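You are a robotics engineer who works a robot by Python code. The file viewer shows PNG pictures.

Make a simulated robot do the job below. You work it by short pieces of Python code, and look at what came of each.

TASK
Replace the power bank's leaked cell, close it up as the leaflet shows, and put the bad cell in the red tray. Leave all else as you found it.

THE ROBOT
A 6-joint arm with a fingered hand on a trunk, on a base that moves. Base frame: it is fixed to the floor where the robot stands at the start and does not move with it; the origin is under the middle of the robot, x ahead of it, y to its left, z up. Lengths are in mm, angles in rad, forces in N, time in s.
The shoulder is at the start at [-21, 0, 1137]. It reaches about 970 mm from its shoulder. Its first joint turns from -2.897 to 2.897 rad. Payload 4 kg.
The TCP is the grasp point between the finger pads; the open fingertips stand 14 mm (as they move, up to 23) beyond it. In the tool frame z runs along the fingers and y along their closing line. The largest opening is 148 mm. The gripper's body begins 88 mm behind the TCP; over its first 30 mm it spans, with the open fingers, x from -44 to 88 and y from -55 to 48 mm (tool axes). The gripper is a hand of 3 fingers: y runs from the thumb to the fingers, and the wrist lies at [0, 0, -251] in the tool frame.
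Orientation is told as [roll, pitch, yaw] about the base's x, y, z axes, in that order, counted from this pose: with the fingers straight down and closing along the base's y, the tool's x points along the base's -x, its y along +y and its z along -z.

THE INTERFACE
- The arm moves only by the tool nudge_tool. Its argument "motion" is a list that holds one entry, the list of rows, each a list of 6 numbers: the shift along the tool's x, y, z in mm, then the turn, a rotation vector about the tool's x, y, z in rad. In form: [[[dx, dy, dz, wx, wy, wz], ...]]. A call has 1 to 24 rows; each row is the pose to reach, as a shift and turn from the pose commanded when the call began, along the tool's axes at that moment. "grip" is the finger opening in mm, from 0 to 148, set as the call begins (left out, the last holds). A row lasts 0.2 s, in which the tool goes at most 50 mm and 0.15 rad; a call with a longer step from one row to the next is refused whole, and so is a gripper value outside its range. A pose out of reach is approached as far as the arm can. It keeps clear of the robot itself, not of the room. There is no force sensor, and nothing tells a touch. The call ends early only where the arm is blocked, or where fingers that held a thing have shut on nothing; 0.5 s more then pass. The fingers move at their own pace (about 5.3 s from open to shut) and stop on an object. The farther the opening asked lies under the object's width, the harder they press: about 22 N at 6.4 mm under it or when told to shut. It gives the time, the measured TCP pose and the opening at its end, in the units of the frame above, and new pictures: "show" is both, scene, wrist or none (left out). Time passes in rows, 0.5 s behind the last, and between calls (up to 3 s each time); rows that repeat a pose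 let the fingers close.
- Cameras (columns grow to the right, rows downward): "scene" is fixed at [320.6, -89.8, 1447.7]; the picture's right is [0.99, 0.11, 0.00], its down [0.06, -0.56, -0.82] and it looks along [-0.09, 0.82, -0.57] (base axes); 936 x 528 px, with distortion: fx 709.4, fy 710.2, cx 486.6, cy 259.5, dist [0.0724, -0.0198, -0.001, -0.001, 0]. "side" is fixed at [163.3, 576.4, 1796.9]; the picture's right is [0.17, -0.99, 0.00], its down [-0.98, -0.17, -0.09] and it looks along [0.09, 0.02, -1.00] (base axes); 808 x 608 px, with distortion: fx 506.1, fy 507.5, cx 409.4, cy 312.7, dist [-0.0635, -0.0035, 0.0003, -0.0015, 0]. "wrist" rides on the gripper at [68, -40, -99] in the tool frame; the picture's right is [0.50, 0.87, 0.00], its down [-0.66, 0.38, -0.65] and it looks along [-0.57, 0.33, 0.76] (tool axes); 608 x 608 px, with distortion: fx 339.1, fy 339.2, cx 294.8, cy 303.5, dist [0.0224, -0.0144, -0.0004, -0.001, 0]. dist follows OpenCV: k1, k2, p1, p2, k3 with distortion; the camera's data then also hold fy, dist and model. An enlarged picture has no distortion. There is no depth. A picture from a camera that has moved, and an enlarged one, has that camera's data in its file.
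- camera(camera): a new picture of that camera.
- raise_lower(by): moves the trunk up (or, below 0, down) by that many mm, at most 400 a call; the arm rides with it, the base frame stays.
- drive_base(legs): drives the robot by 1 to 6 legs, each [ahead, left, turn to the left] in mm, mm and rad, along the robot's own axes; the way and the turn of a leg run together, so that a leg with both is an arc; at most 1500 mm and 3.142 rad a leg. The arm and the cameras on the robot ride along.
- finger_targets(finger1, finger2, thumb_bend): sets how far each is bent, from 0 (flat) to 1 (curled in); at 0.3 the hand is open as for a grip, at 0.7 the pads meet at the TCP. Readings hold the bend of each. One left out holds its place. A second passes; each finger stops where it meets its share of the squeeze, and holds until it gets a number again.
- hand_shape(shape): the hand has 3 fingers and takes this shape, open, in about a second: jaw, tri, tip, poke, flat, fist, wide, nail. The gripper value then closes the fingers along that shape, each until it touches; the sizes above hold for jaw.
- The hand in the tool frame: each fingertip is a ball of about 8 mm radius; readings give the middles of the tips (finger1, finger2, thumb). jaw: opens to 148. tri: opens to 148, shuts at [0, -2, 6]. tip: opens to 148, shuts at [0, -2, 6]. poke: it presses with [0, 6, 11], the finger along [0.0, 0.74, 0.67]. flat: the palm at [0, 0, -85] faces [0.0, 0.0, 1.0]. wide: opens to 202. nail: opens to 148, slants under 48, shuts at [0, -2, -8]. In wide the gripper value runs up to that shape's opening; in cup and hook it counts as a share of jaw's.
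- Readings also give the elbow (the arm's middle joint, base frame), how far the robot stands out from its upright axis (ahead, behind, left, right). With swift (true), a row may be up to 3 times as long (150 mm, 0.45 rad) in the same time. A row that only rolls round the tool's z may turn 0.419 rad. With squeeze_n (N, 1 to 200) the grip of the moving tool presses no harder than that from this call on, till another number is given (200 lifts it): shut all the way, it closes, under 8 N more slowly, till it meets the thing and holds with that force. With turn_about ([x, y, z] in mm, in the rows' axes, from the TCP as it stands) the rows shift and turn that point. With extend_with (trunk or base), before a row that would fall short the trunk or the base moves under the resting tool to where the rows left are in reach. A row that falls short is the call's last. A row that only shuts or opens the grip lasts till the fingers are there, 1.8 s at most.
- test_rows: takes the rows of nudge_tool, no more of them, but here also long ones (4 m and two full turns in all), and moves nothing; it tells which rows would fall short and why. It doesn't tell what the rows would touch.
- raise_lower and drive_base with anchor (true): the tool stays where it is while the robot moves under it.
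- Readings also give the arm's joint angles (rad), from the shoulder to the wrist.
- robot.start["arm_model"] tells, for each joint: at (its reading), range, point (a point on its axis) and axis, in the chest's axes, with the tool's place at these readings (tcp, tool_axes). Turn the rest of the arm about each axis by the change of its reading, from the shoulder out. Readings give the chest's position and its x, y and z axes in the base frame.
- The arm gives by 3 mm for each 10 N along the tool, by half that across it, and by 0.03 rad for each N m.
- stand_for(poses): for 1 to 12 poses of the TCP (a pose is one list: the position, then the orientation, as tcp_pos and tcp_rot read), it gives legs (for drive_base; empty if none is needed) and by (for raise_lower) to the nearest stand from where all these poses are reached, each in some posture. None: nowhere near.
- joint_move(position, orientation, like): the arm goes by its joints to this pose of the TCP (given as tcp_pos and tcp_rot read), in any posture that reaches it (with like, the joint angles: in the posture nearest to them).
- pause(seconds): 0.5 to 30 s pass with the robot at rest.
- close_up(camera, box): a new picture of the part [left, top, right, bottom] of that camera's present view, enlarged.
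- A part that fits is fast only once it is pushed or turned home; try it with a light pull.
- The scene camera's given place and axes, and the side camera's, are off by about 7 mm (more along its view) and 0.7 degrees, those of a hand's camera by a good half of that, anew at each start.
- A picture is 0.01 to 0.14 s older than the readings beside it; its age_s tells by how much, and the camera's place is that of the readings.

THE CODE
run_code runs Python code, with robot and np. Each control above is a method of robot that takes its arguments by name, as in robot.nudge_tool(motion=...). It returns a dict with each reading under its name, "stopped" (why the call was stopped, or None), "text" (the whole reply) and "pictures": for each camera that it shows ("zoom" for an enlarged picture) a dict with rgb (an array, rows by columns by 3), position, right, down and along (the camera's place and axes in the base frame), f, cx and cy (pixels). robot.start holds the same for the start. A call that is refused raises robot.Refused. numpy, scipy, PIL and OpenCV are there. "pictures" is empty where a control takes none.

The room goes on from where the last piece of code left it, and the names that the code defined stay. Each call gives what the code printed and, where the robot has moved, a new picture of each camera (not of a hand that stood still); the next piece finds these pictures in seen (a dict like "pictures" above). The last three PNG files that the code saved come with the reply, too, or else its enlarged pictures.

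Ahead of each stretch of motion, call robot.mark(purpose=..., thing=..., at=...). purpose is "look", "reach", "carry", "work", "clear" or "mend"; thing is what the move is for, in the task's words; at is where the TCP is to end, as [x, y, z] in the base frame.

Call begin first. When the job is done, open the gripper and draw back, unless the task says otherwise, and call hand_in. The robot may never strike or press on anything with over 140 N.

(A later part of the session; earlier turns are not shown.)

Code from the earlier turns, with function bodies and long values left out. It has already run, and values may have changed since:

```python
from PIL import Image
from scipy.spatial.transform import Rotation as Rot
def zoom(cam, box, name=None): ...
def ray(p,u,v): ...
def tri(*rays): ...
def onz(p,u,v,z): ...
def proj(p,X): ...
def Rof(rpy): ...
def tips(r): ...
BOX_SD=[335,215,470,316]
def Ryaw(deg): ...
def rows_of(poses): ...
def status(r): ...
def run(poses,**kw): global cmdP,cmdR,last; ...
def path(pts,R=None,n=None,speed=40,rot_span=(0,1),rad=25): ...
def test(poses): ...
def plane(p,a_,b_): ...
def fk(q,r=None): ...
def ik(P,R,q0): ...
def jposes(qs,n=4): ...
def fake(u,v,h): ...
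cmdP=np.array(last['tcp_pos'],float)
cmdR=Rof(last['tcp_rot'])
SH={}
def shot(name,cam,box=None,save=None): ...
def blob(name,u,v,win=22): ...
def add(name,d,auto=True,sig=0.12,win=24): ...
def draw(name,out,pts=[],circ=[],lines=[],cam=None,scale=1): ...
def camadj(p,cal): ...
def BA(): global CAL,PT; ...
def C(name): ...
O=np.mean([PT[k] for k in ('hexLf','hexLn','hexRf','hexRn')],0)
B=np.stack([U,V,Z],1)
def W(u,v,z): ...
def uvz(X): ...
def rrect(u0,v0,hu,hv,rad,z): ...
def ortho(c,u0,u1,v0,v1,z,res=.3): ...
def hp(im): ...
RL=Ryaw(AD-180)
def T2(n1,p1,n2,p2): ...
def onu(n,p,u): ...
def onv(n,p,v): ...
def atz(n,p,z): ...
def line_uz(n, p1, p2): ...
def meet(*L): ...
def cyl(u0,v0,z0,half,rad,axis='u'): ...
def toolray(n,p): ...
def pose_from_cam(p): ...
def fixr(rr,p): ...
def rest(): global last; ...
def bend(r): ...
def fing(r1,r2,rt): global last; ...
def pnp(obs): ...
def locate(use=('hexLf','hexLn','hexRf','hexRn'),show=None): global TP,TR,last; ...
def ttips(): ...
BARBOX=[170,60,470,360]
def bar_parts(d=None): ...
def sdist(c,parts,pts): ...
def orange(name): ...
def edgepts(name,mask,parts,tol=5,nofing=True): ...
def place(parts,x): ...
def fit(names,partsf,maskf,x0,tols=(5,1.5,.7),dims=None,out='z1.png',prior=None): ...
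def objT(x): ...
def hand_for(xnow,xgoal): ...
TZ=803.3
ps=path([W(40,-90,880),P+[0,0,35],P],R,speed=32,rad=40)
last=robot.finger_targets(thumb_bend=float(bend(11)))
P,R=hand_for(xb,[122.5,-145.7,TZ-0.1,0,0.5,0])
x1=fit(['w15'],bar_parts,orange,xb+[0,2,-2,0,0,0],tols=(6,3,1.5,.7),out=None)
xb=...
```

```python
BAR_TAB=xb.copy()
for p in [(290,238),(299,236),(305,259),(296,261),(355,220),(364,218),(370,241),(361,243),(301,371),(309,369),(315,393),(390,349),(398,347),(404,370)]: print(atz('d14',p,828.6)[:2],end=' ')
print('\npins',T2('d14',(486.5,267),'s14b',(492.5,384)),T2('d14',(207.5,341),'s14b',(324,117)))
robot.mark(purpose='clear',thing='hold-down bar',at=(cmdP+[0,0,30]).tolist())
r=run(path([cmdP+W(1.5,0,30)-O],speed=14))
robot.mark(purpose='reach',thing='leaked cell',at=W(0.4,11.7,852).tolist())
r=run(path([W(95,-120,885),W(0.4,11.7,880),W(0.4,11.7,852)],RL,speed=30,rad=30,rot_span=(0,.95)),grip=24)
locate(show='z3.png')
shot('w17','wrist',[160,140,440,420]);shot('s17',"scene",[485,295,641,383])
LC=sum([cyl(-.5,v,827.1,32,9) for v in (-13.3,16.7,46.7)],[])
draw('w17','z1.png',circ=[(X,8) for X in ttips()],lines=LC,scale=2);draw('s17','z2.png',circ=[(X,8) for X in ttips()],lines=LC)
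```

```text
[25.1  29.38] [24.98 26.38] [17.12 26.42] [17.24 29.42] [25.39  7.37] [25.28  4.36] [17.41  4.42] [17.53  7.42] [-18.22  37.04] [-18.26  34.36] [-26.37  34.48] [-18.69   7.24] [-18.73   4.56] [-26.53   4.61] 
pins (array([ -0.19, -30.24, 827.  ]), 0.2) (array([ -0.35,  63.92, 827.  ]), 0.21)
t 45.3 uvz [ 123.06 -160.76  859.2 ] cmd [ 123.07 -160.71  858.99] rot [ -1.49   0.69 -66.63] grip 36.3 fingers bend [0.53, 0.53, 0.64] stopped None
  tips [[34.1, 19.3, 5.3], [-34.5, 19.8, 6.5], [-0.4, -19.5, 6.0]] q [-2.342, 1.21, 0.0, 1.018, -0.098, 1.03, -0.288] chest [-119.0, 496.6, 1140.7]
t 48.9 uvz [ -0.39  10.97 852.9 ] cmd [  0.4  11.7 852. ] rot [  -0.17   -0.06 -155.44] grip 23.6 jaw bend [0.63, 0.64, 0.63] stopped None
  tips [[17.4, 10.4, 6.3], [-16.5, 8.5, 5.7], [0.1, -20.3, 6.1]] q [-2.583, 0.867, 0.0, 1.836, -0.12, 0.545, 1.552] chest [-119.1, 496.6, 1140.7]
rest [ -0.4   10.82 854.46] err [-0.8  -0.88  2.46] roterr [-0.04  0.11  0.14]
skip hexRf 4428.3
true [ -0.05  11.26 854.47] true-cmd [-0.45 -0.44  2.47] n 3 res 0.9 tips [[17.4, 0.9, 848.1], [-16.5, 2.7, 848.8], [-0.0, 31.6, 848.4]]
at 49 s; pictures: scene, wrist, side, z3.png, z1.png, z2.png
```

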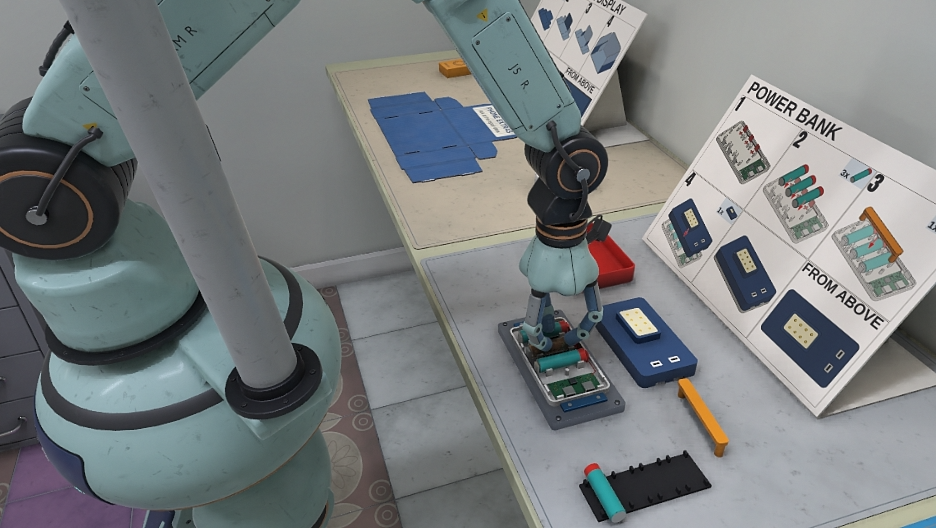

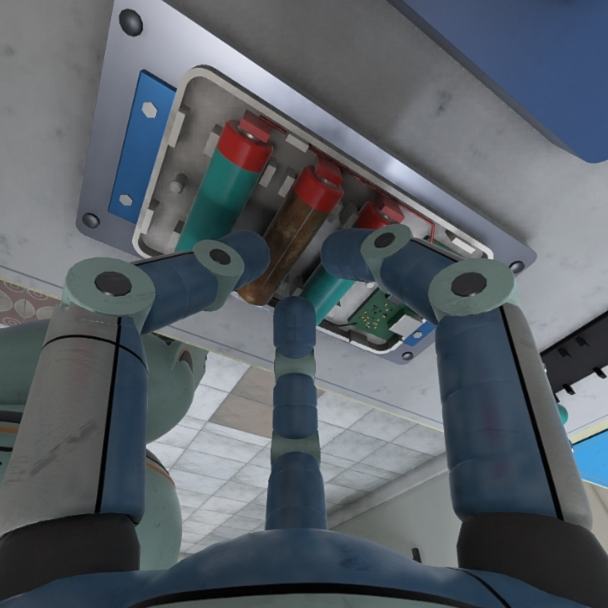

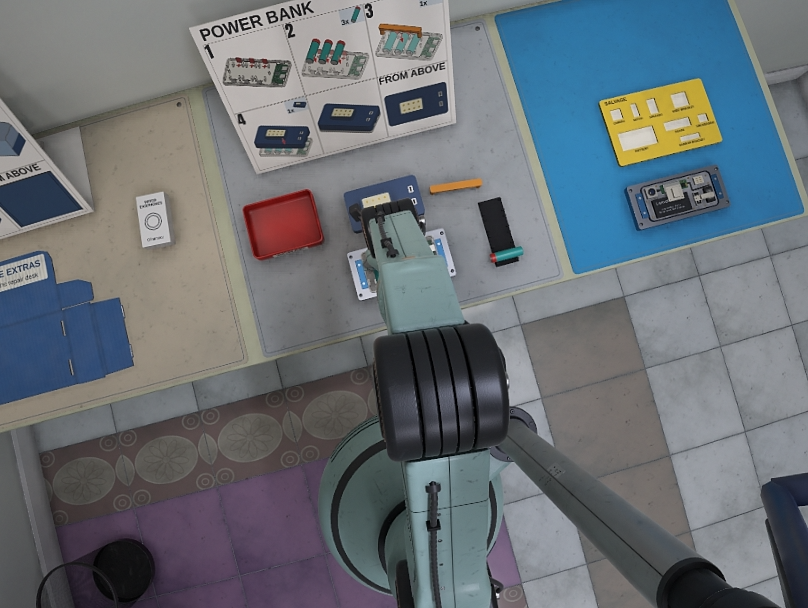

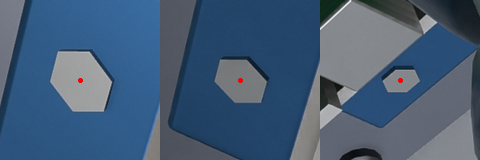

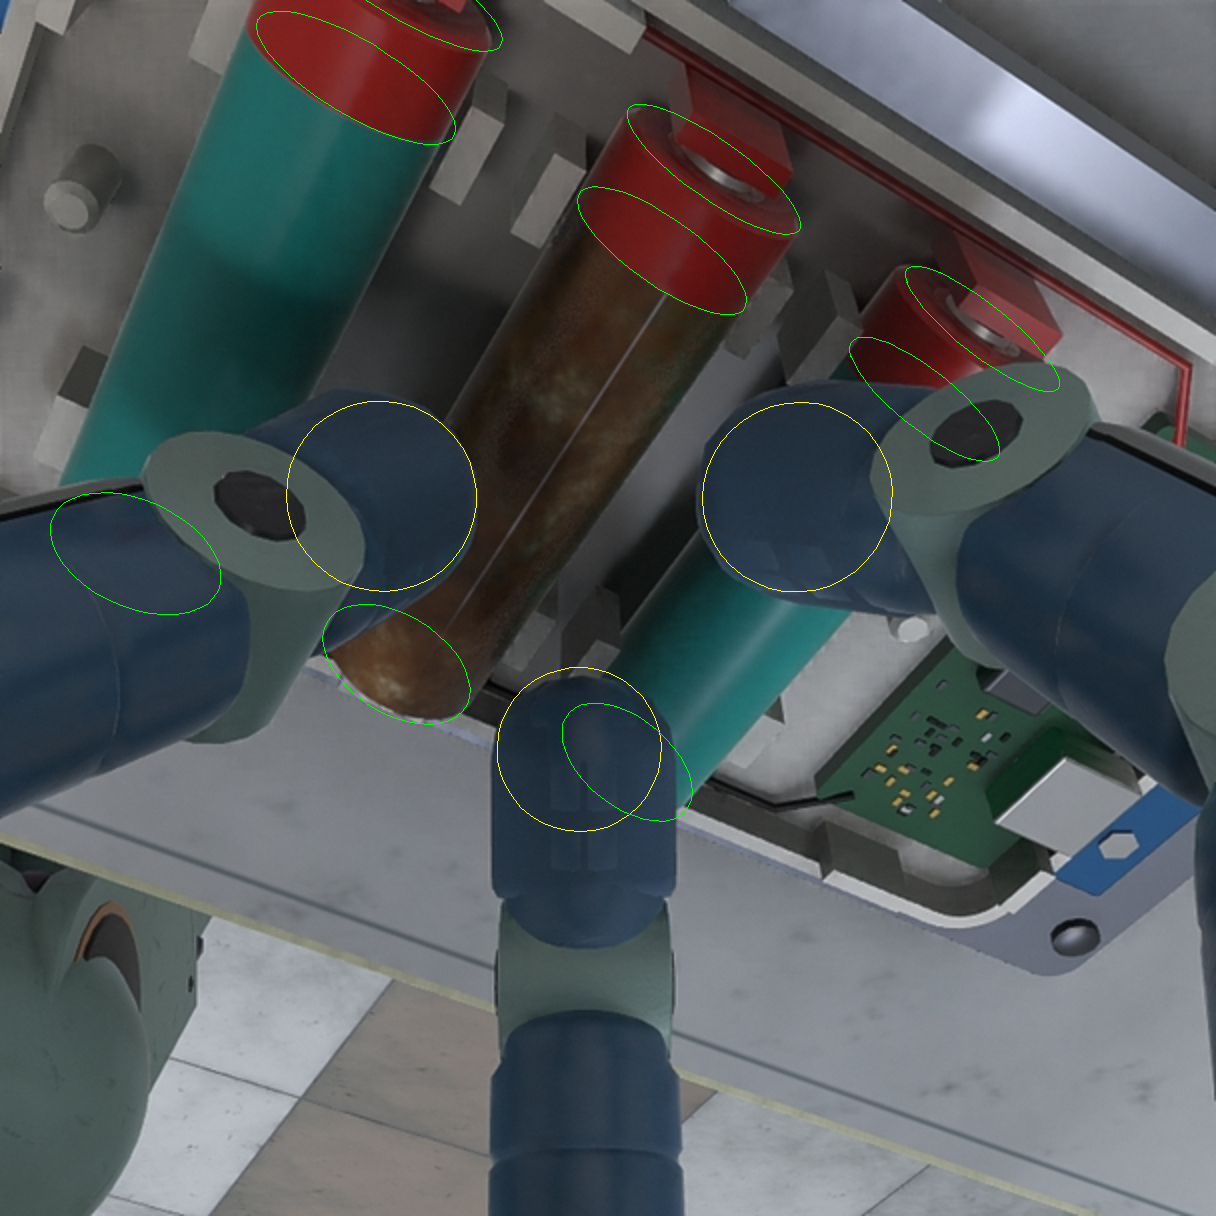

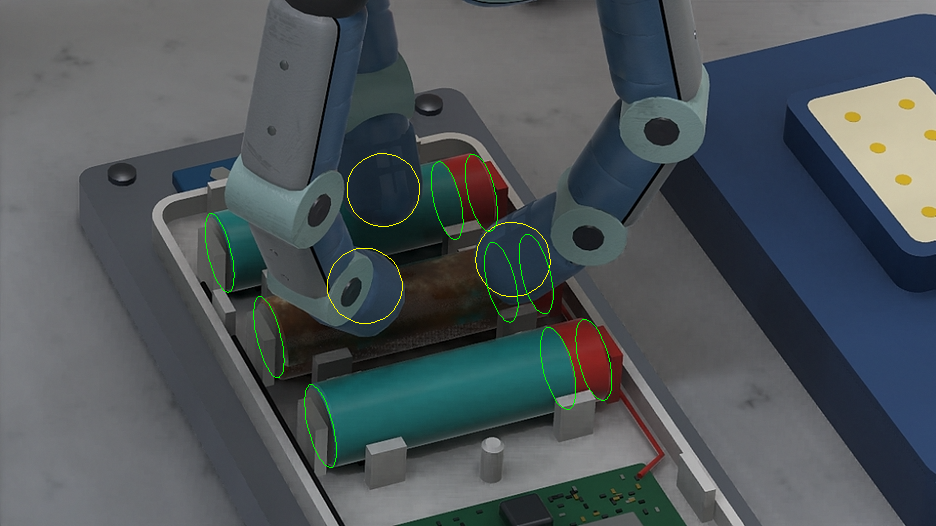

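```python
robot.mark(purpose='reach',thing='leaked cell',at=W(0.3,12.2,837).tolist())
r=run([(W(0.3,12.2,z),RL) for z in (849,844,840,838,837)])
locate()
CELLBOX=[180,140,420,380]
shot('w18','wrist',CELLBOX);shot('s18',"scene",[485,295,641,383])
a1=draw('w18',None,circ=[(X,8) for X in ttips()],lines=LC);b1=draw('s18',None,circ=[(X,8) for X in ttips()],lines=LC)
r=run([(cmdP,cmdR)],grip=8)
locate()
shot('w19','wrist',CELLBOX);shot('s19',"scene",[485,295,641,383])
a2=draw('w19',None,circ=[(X,8) for X in ttips()],lines=LC);b2=draw('s19',None,circ=[(X,8) for X in ttips()],lines=LC)
Image.fromarray(np.hstack([a1,a2])).save('z1.png');Image.fromarray(np.vstack([b1,b2])).save('z2.png')
```

```text
t 50.4 uvz [ -0.05  11.47 840.1 ] cmd [  0.3  12.2 837. ] rot [  -0.11    0.06 -155.44] grip 24.6 jaw bend [0.65, 0.65, 0.63] stopped None
  tips [[16.1, 10.0, 5.1], [-15.9, 9.5, 4.1], [0.1, -20.3, 6.1]] q [-2.581, 0.895, 0.0, 1.834, -0.127, 0.518, 1.557] chest [-119.4, 495.9, 1140.8]
rest [ -0.59  12.49 840.82] err [-0.89  0.29  3.82] roterr [ 0.1  -0.01  0.1 ]
skip hexRf 3887.7
true [  0.08  11.67 840.76] true-cmd [-0.22 -0.53  3.76] n 3 res 1.9 tips [[16.2, 1.7, 835.6], [-15.8, 2.1, 836.6], [0.1, 32.0, 834.7]]
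t 51.2 uvz [  0.98  11.55 839.1 ] cmd [  0.3  12.2 837. ] rot [  -0.17   -0.06 -155.44] grip 18.5 jaw bend [0.67, 0.67, 0.64] stopped None
  tips [[11.8, 8.5, 5.2], [-11.9, 9.2, 5.3], [0.2, -17.2, 5.8]] q [-2.581, 0.897, 0.0, 1.833, -0.127, 0.518, 1.557] chest [-119.2, 495.9, 1140.8]
rest [ -0.67  11.62 839.35] err [-0.97 -0.58  2.35] roterr [0.09 0.01 0.11]
skip hexRf 4060.3
skip hexRn 4103.9
true [ -0.31  11.69 839.57] true-cmd [-0.61 -0.51  2.57] n 2 res 1.2 tips [[11.5, 3.2, 834.4], [-12.2, 2.5, 834.3], [-0.1, 28.9, 833.8]]
at 51 s; pictures: scene, wrist, side, z1.png, z2.png
```

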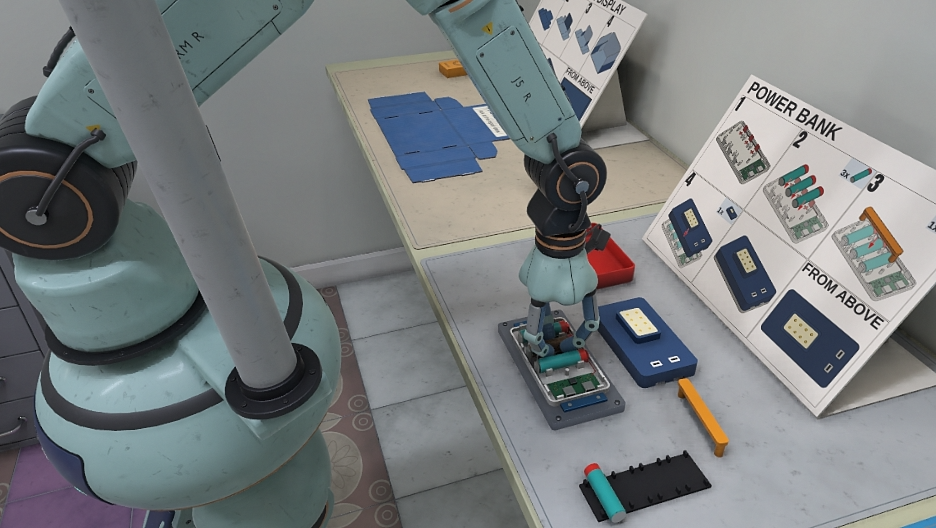

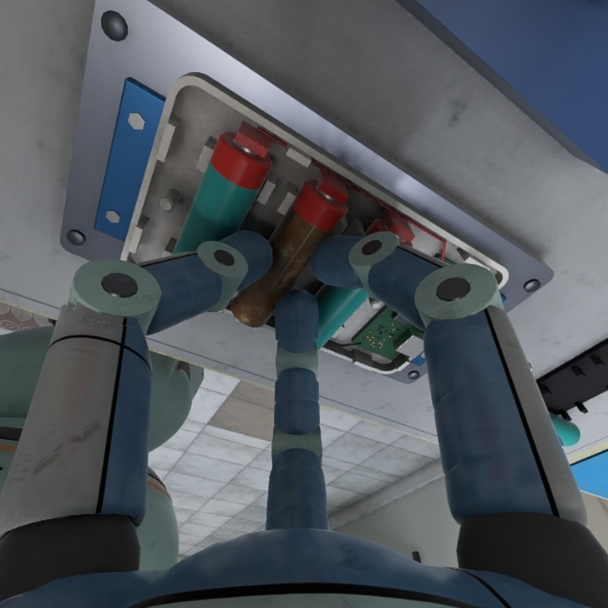

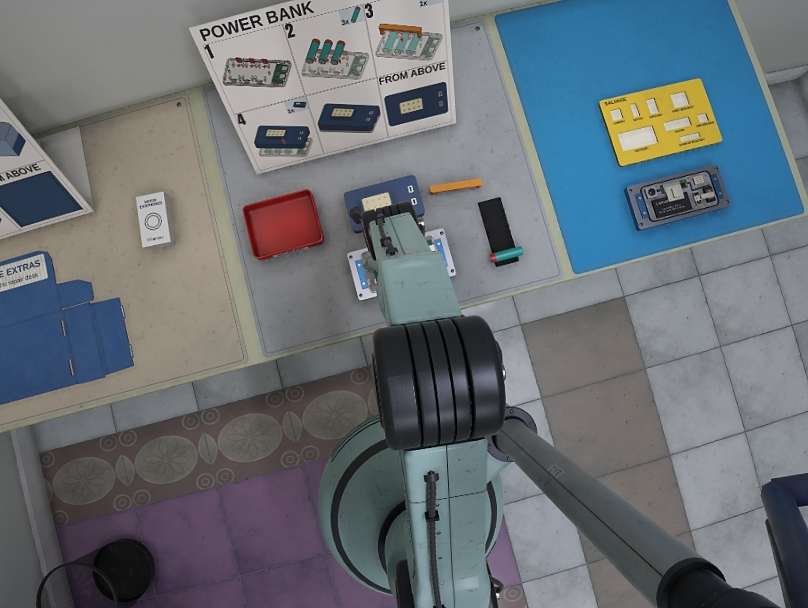

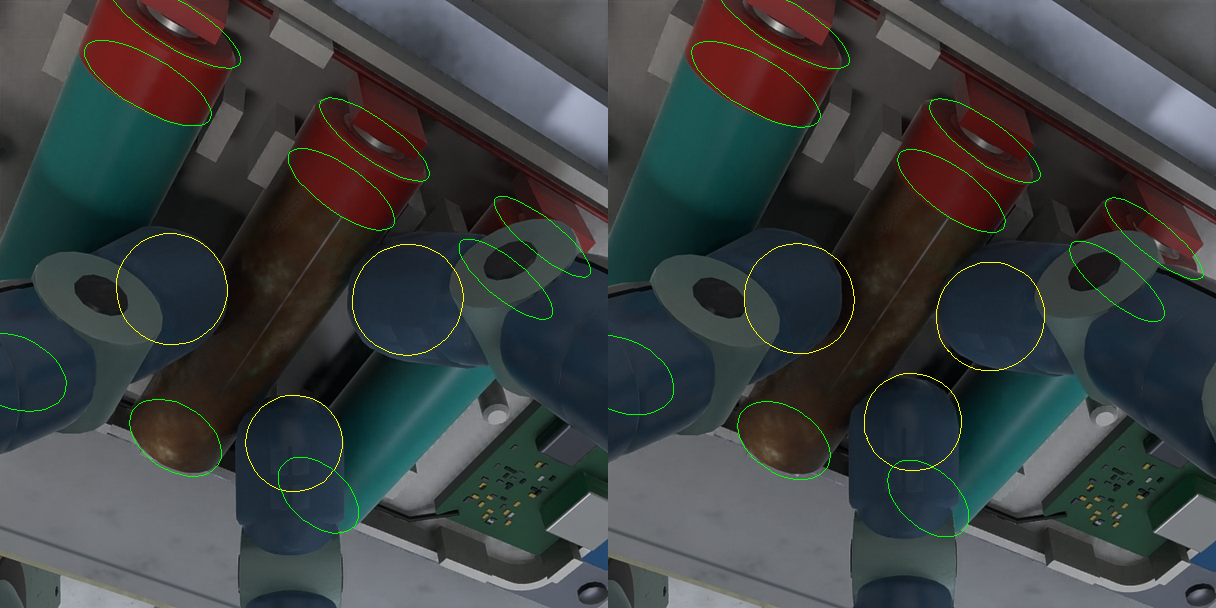

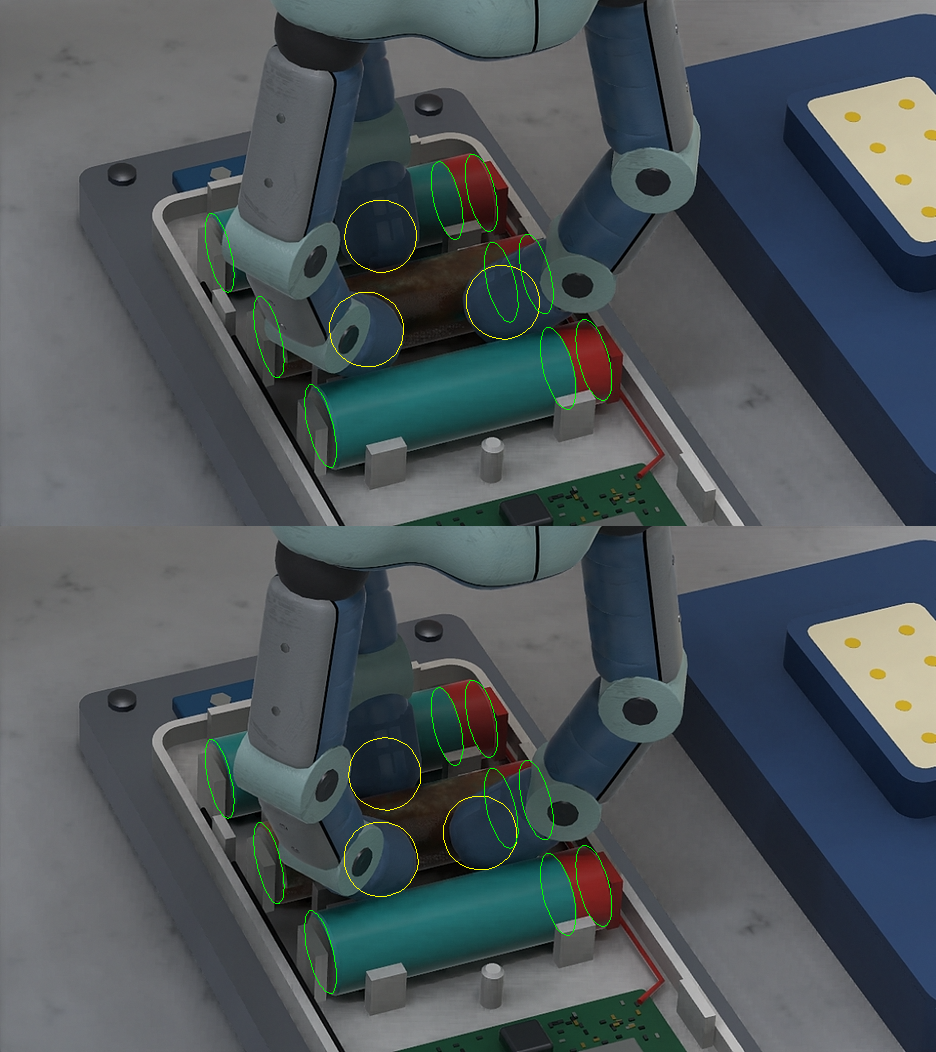

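```python
robot.mark(purpose='work',thing='leaked cell',at=W(0.3,12.2,862).tolist())
r=run([(W(0.3,12.2,837+dz),RL) for dz in (1,3,5,8,11,15,20,24,25)])
locate(('hexLf','hexLn'))
shot('w20','wrist',CELLBOX,'z1.png');shot('s20',"scene",[485,295,641,383],'z2.png')
```

```text
clock: 53.0
tcp_pos: [333.3, 627.5, 860.6]
tcp_rot: [-0.003, -0.001, -2.713]
grip_width: 10.3
shape: jaw
bend: [0.7, 0.7, 0.67]
fingertips: [[6.8, 4.2, 5.1], [-9.2, 4.8, 3.9], [-0.3, -11.3, 5.2]]
joint angles: [-2.587, 0.85, 0.0, 1.843, -0.117, 0.557, 1.552]
elbow: [135.1, 545.1, 1385.5]
joints allow a turn about the tool's z of: [1.396, -4.538]
trunk travel left (down, up): [-285.0, 32.0]
robot x, y, heading: [-151.7, 458.1, -2.277]
stands out: [260.0, 552.0, 415.0, 260.0]
chest position: [-119.2, 495.9, 1140.8]
chest axes: [[-0.6452, -0.7544, -0.1203], [0.76, -0.65, 0.0], [-0.0782, -0.0914, 0.9927]]
stopped in row 9: the held thing left the tool; the commanded pose is now the measured one
t 53.0 uvz [  0.42  12.25 860.6 ] cmd [  0.42  12.25 860.6 ] rot [  -0.17   -0.06 -155.44] grip 10.3 jaw bend [0.7, 0.7, 0.67] stopped stopped in row 9: the held thing left the tool; the commanded pose is now the measured one
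  tips [[6.8, 4.2, 5.1], [-9.2, 4.8, 3.9], [-0.3, -11.3, 5.2]] q [-2.587, 0.85, 0.0, 1.843, -0.117, 0.557, 1.552] chest [-119.2, 495.9, 1140.8]
rest [ -0.48  12.51 861.04] err [-0.9   0.26  0.44] roterr [-0.02 -0.02  0.12]
true [ -0.4   12.41 861.24] true-cmd [-0.82  0.17  0.64] n 2 res 0.5 tips [[6.4, 8.2, 856.1], [-9.6, 7.6, 857.3], [-0.7, 23.7, 856.1]]
at 53 s; pictures: scene, wrist, side, z1.png, z2.png
```

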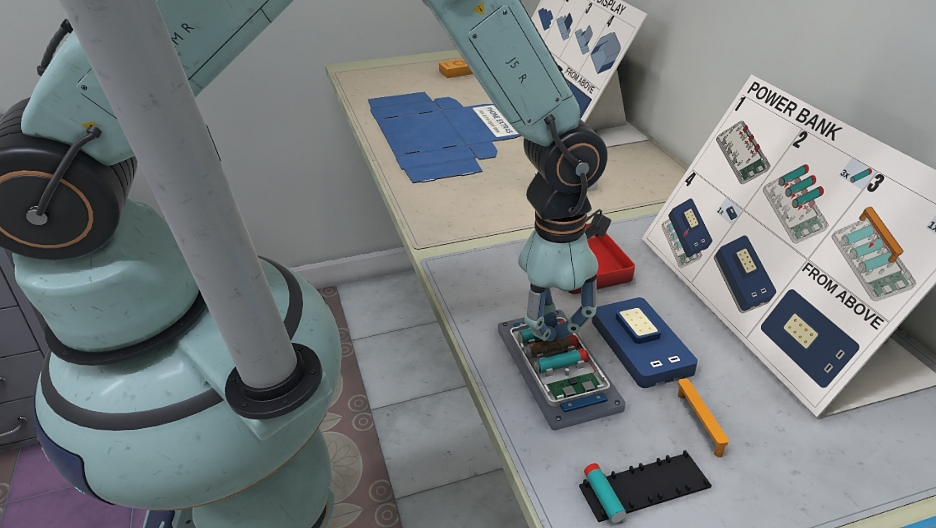

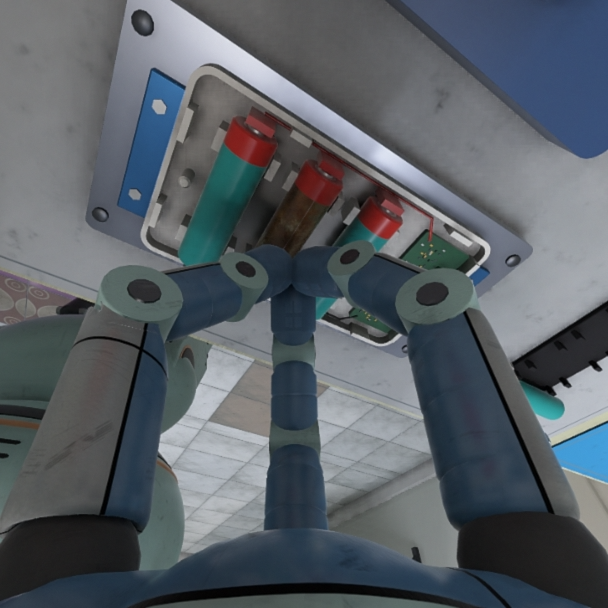

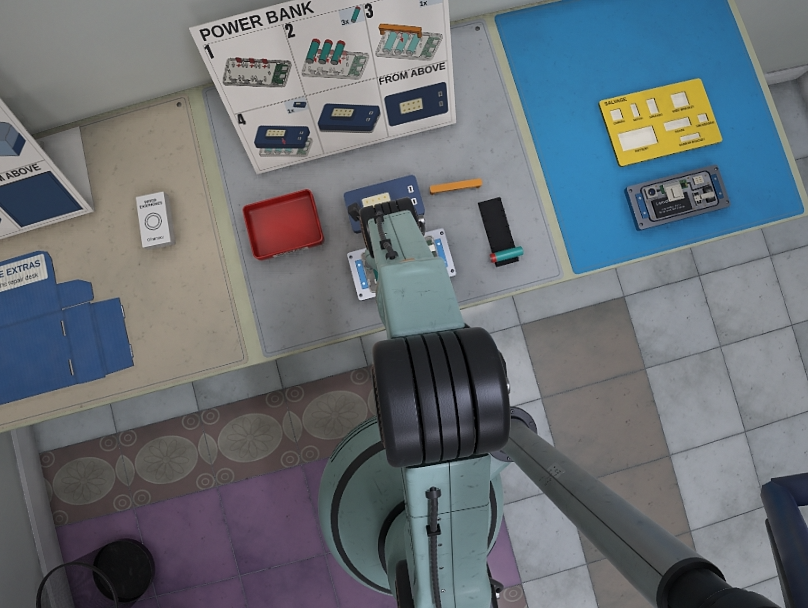

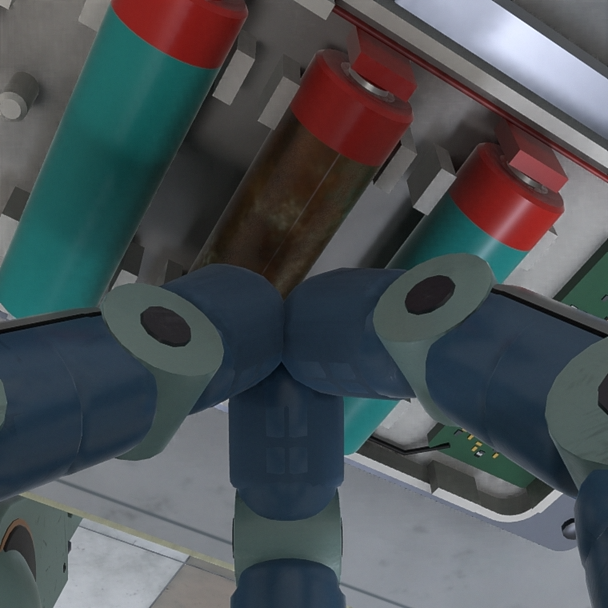

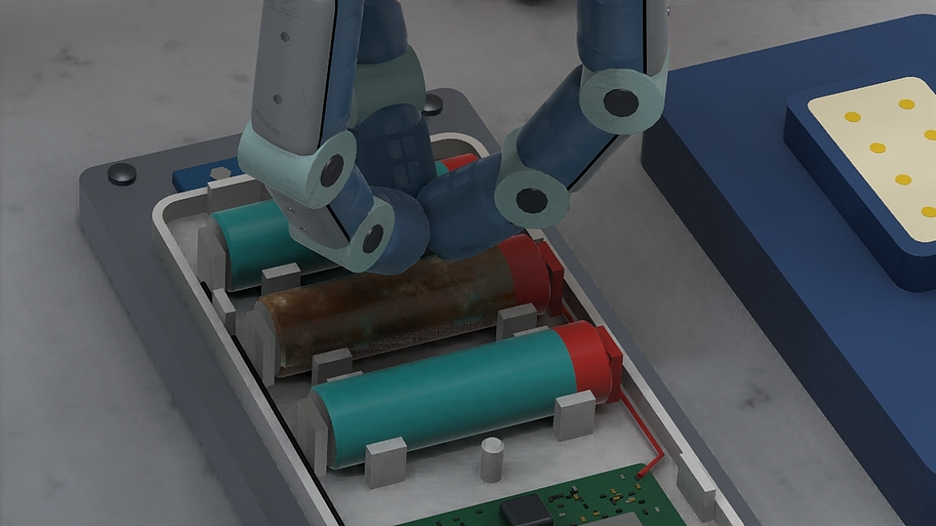

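```python
shot('s20b',"scene",[485,305,641,393])
a_=SH['s14b']['rgb'][80:430,180:650];b_=SH['s20b']['rgb'][80:430,180:650]
d_=np.clip(np.abs(a_.astype(int)-b_)*4,0,255).astype('uint8')
Image.fromarray(np.hstack([a_,b_])).resize((1880,700),Image.BICUBIC).save('z1.png')
o1=ortho(C('w17'),-5,45,-5,60,836,.08);o2=ortho(C('w20'),-5,45,-5,60,836,.08)
Image.fromarray((255*(np.hstack([o1,o2])/255)**.7).astype('uint8')).save('z2.png')
draw('w20','z3.png',lines=LC,scale=2)
```

```text
at 53 s; pictures: z1.png, z2.png, z3.png
```

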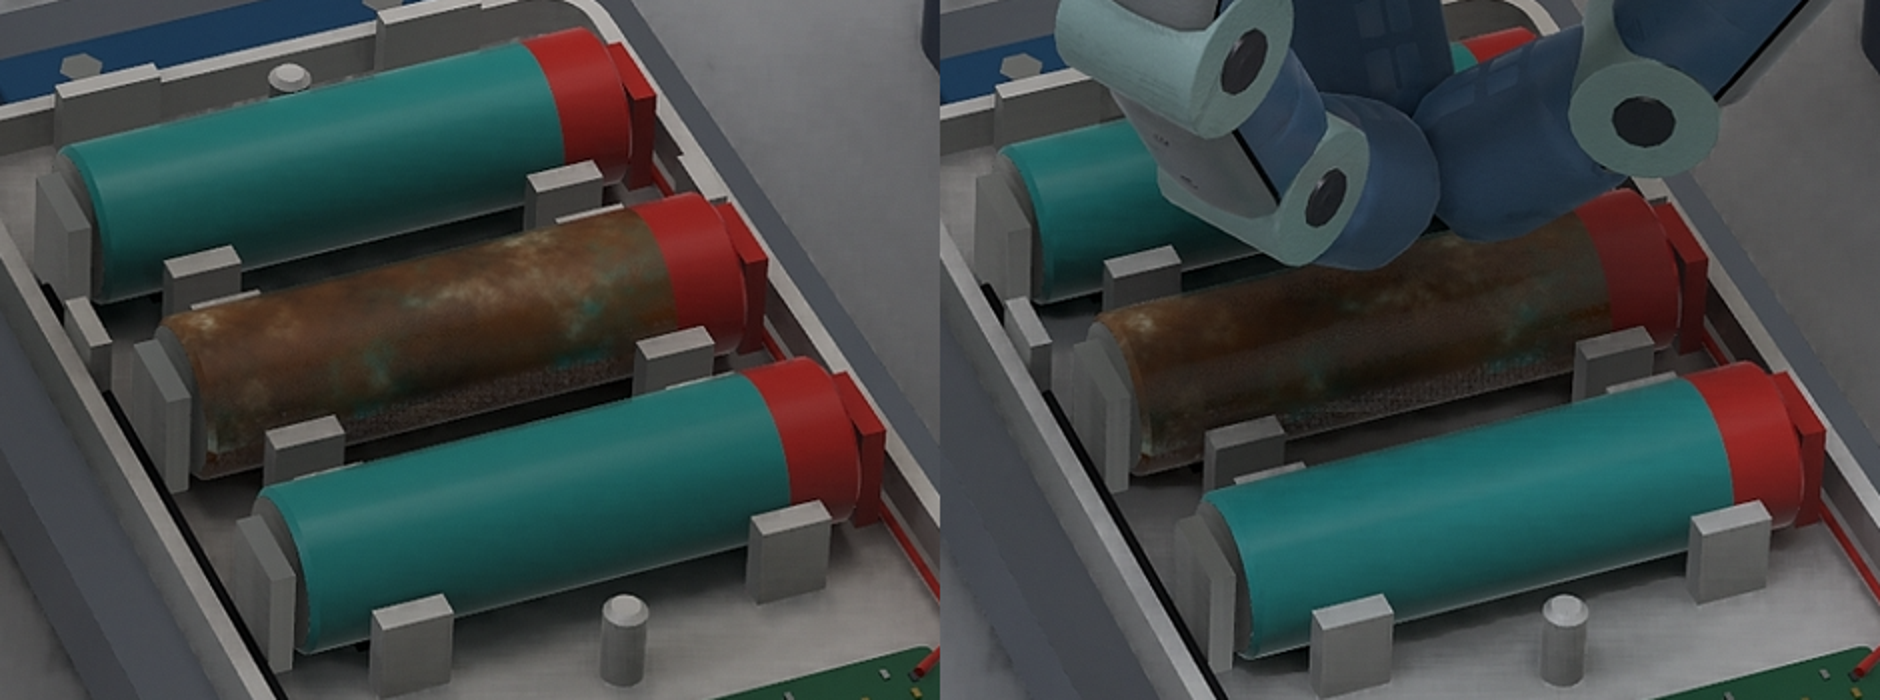

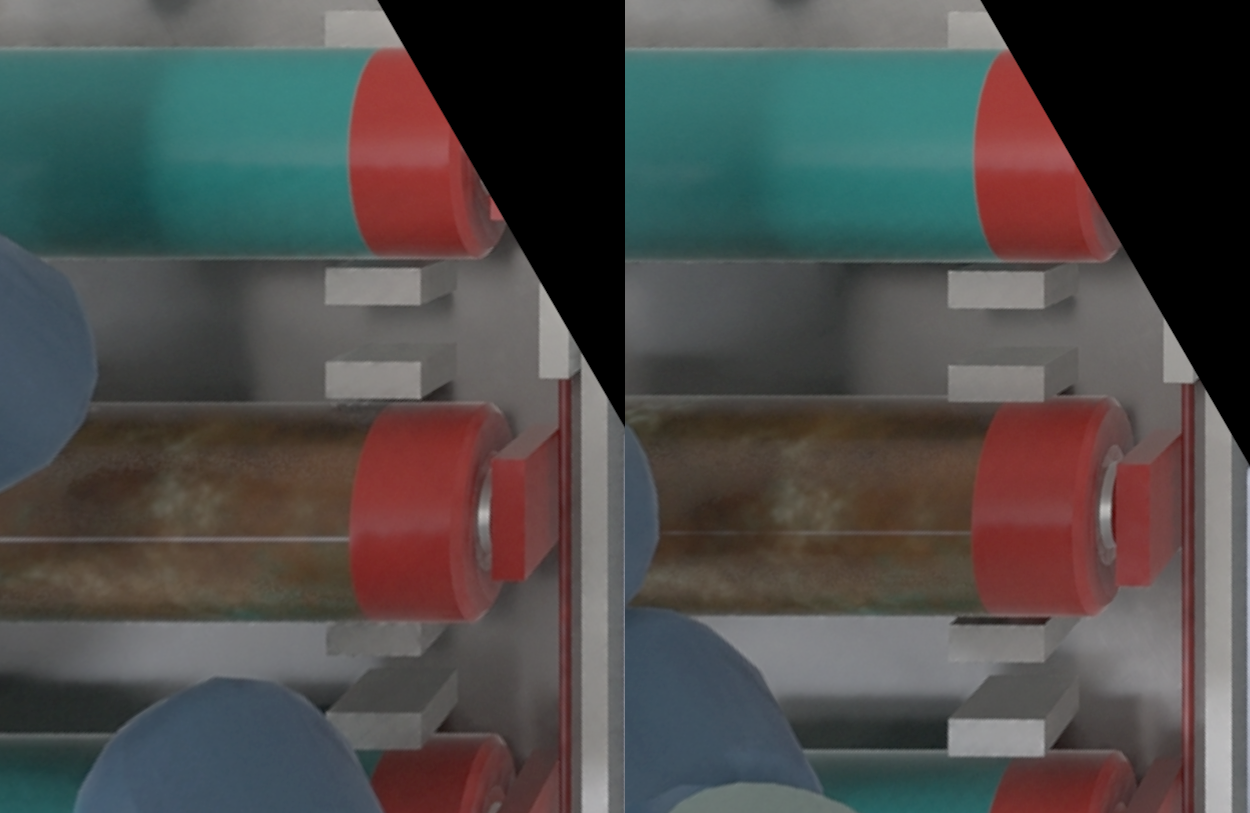

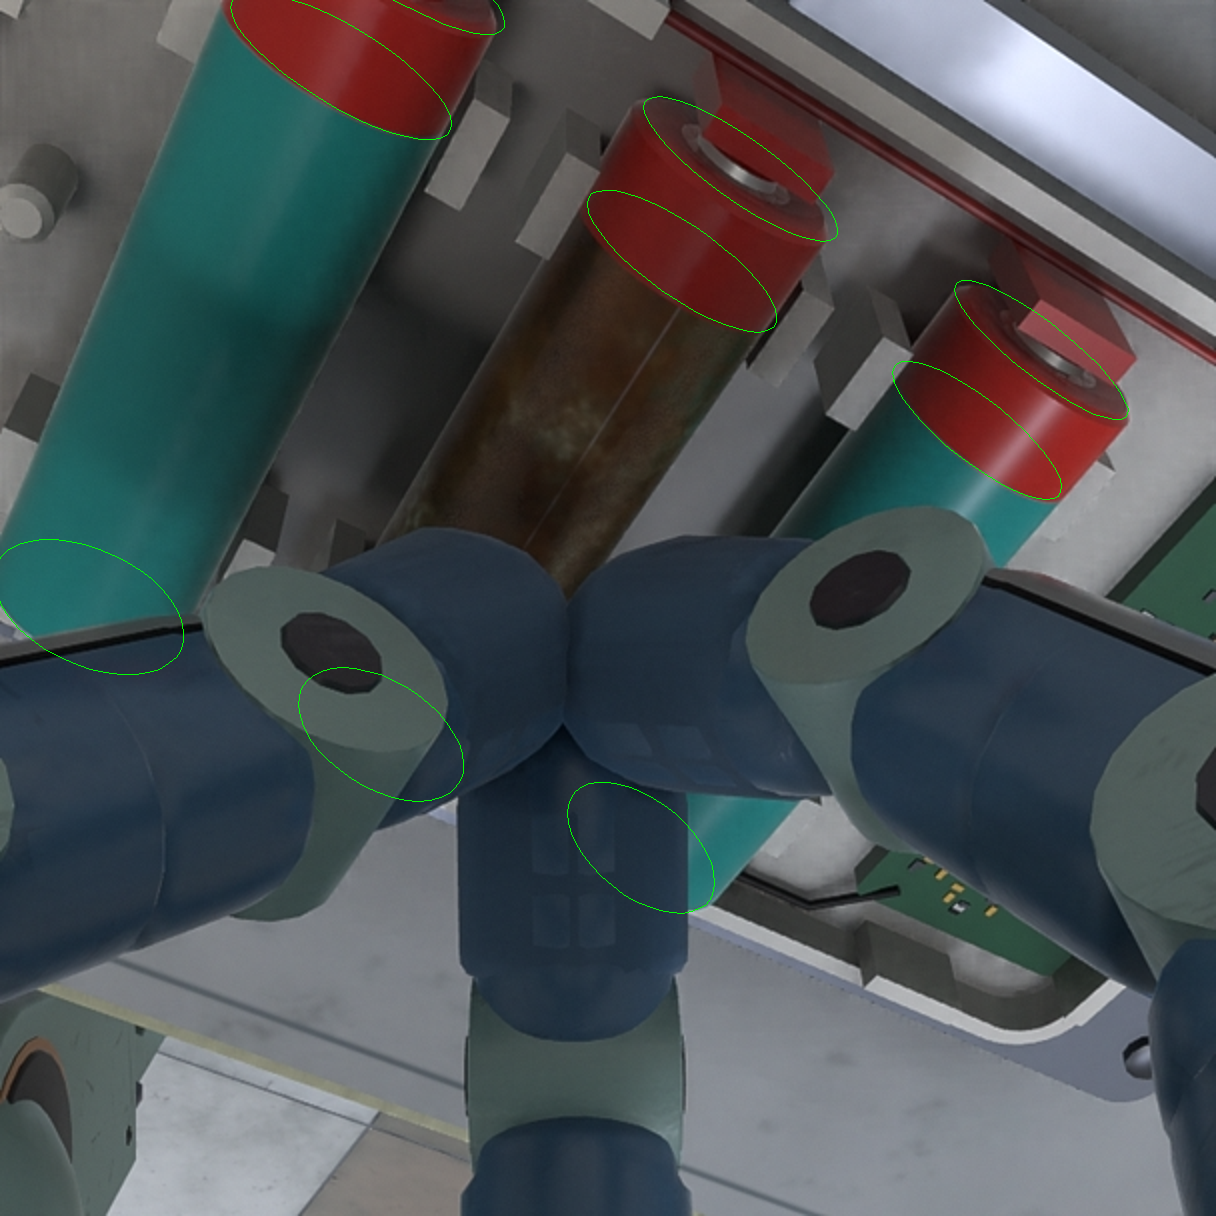

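```python
robot.mark(purpose='mend',thing='leaked cell',at=W(0.5,8.4,835).tolist())
fing(13,13,23.8)
r=run([(W(0.5,v,z),RL) for v,z in ((10.5,857),(8.7,850),(8.4,843),(8.4,839),(8.4,836.5),(8.4,835))],squeeze_n=4)
locate(('hexLf','hexLn'))
shot('w21','wrist',CELLBOX);shot('s21',"scene",[485,295,641,383])
draw('w21','z1.png',circ=[(X,8) for X in ttips()],lines=LC);draw('s21','z2.png',circ=[(X,8) for X in ttips()],lines=LC)
```

```text
t 54.0 uvz [  0.47  12.12 860.4 ] cmd [  0.42  12.25 860.6 ] rot [  -0.17   -0.06 -155.44] grip 17.7 fingers bend [0.68, 0.67, 0.61] stopped None
  tips [[11.4, 6.3, 5.3], [-11.8, 7.1, 6.9], [1.0, -25.0, 5.7]] q [-2.587, 0.85, 0.0, 1.841, -0.119, 0.557, 1.55] chest [-119.2, 495.9, 1140.8]
rest [ -0.36  12.4  860.89] err [-0.77  0.15  0.29] roterr [-0.03  0.01  0.14]
 tips uvz [[11.1, 6.1, 855.6], [-12.2, 5.3, 854.0], [0.6, 37.4, 855.2]]
t 55.7 uvz [ -0.52   8.28 837.6 ] cmd [  0.5   8.4 835. ] rot [  -0.29    0.06 -155.44] grip 16.4 fingers bend [0.68, 0.68, 0.61] stopped None
  tips [[11.3, 5.8, 4.8], [-10.4, 5.0, 4.5], [-0.3, -23.0, 5.0]] q [-2.573, 0.902, 0.0, 1.831, -0.126, 0.515, 1.548] chest [-119.6, 495.8, 1140.8]
rest [ -0.39   8.07 837.61] err [-0.89 -0.33  2.61] roterr [ 0.22 -0.03  0.16]
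true [ -0.31   8.36 837.59] true-cmd [-0.81 -0.04  2.59] n 2 res 1.0 tips [[11.0, 2.6, 832.8], [-10.7, 3.4, 833.1], [-0.7, 31.4, 832.7]]
at 56 s; pictures: scene, wrist, side, z1.png, z2.png
```

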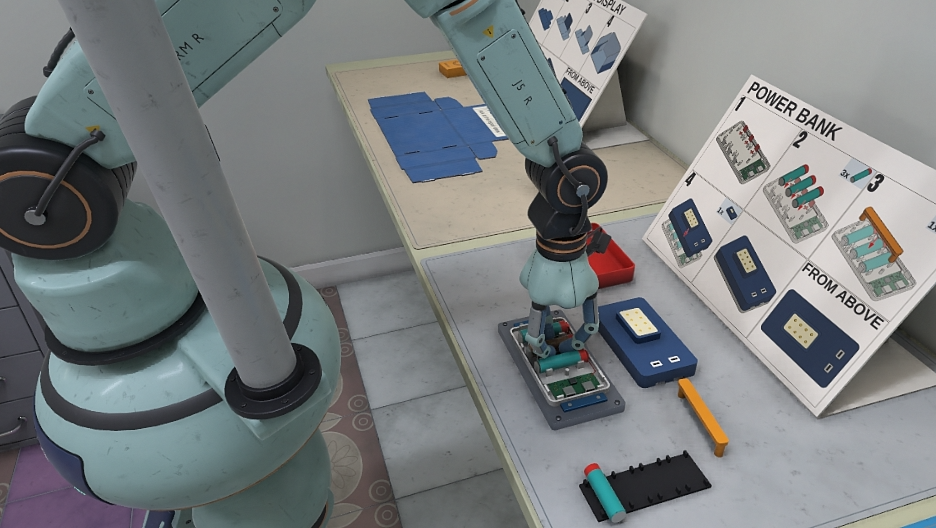

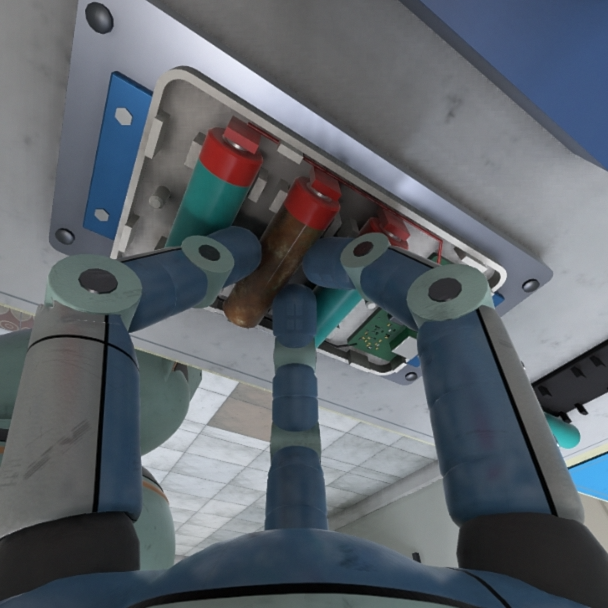

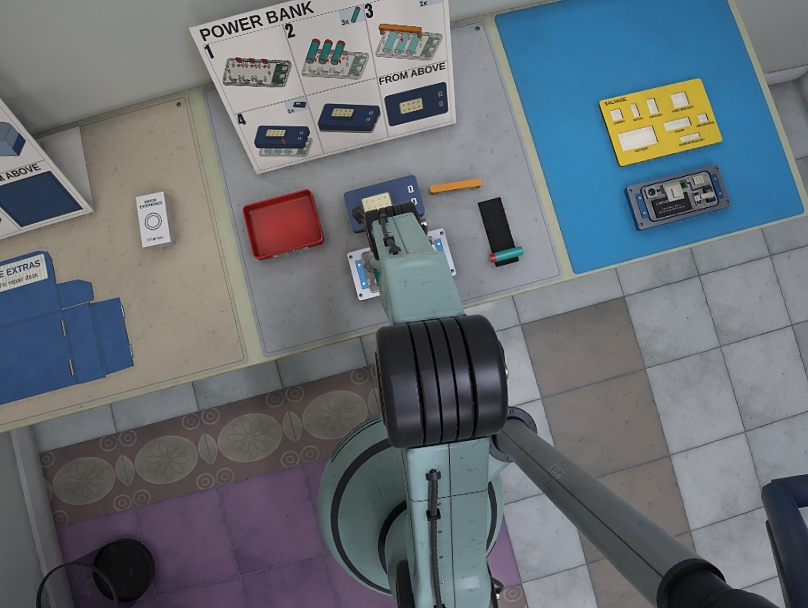

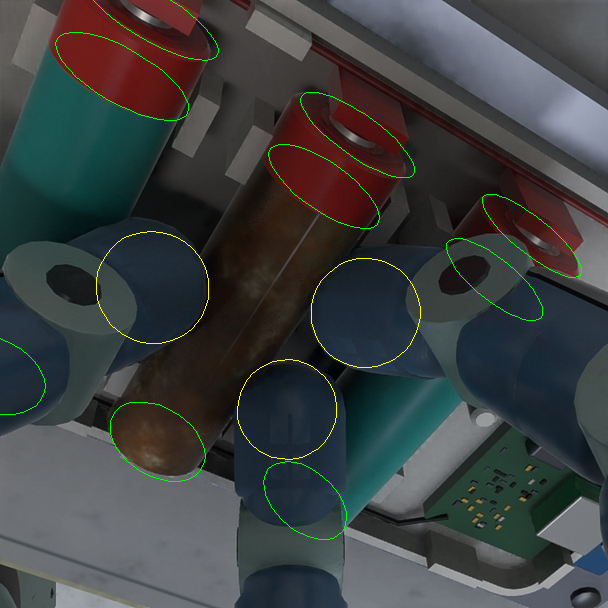

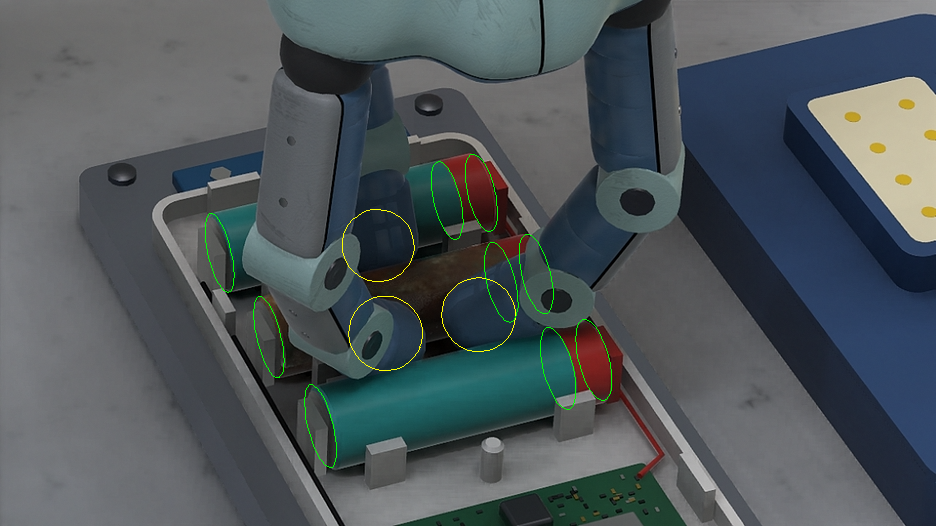

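```python
robot.mark(purpose='mend',thing='leaked cell',at=W(0.5,8.4,830).tolist())
r=run([(W(0.5,8.4,z),RL) for z in (833,831,830)])
locate(('hexLf','hexLn'))
shot('w22','wrist',CELLBOX);shot('s22',"scene",[485,295,641,383])
draw('w22','z1.png',circ=[(X,8) for X in ttips()],lines=LC);draw('s22','z2.png',circ=[(X,8) for X in ttips()],lines=LC)
```

```text
t 56.8 uvz [  0.48   9.25 834.2 ] cmd [  0.5   8.4 830. ] rot [  -0.29    0.06 -155.27] grip 14.9 fingers bend [0.68, 0.68, 0.61] stopped None
  tips [[11.2, 4.6, 5.5], [-11.5, 5.0, 4.7], [-0.3, -23.0, 5.0]] q [-2.573, 0.906, 0.0, 1.829, -0.124, 0.511, 1.545] chest [-120.0, 495.1, 1140.0]
rest [ -0.38   8.94 836.67] err [-0.88  0.54  6.67] roterr [ 0.31 -0.1   0.16]
true [ -0.45   8.55 835.47] true-cmd [-0.95  0.15  5.47] n 2 res 2.4 tips [[10.8, 4.0, 830.0], [-11.9, 3.5, 830.7], [-0.8, 31.6, 830.6]]
at 57 s; pictures: scene, wrist, side, z1.png, z2.png
```

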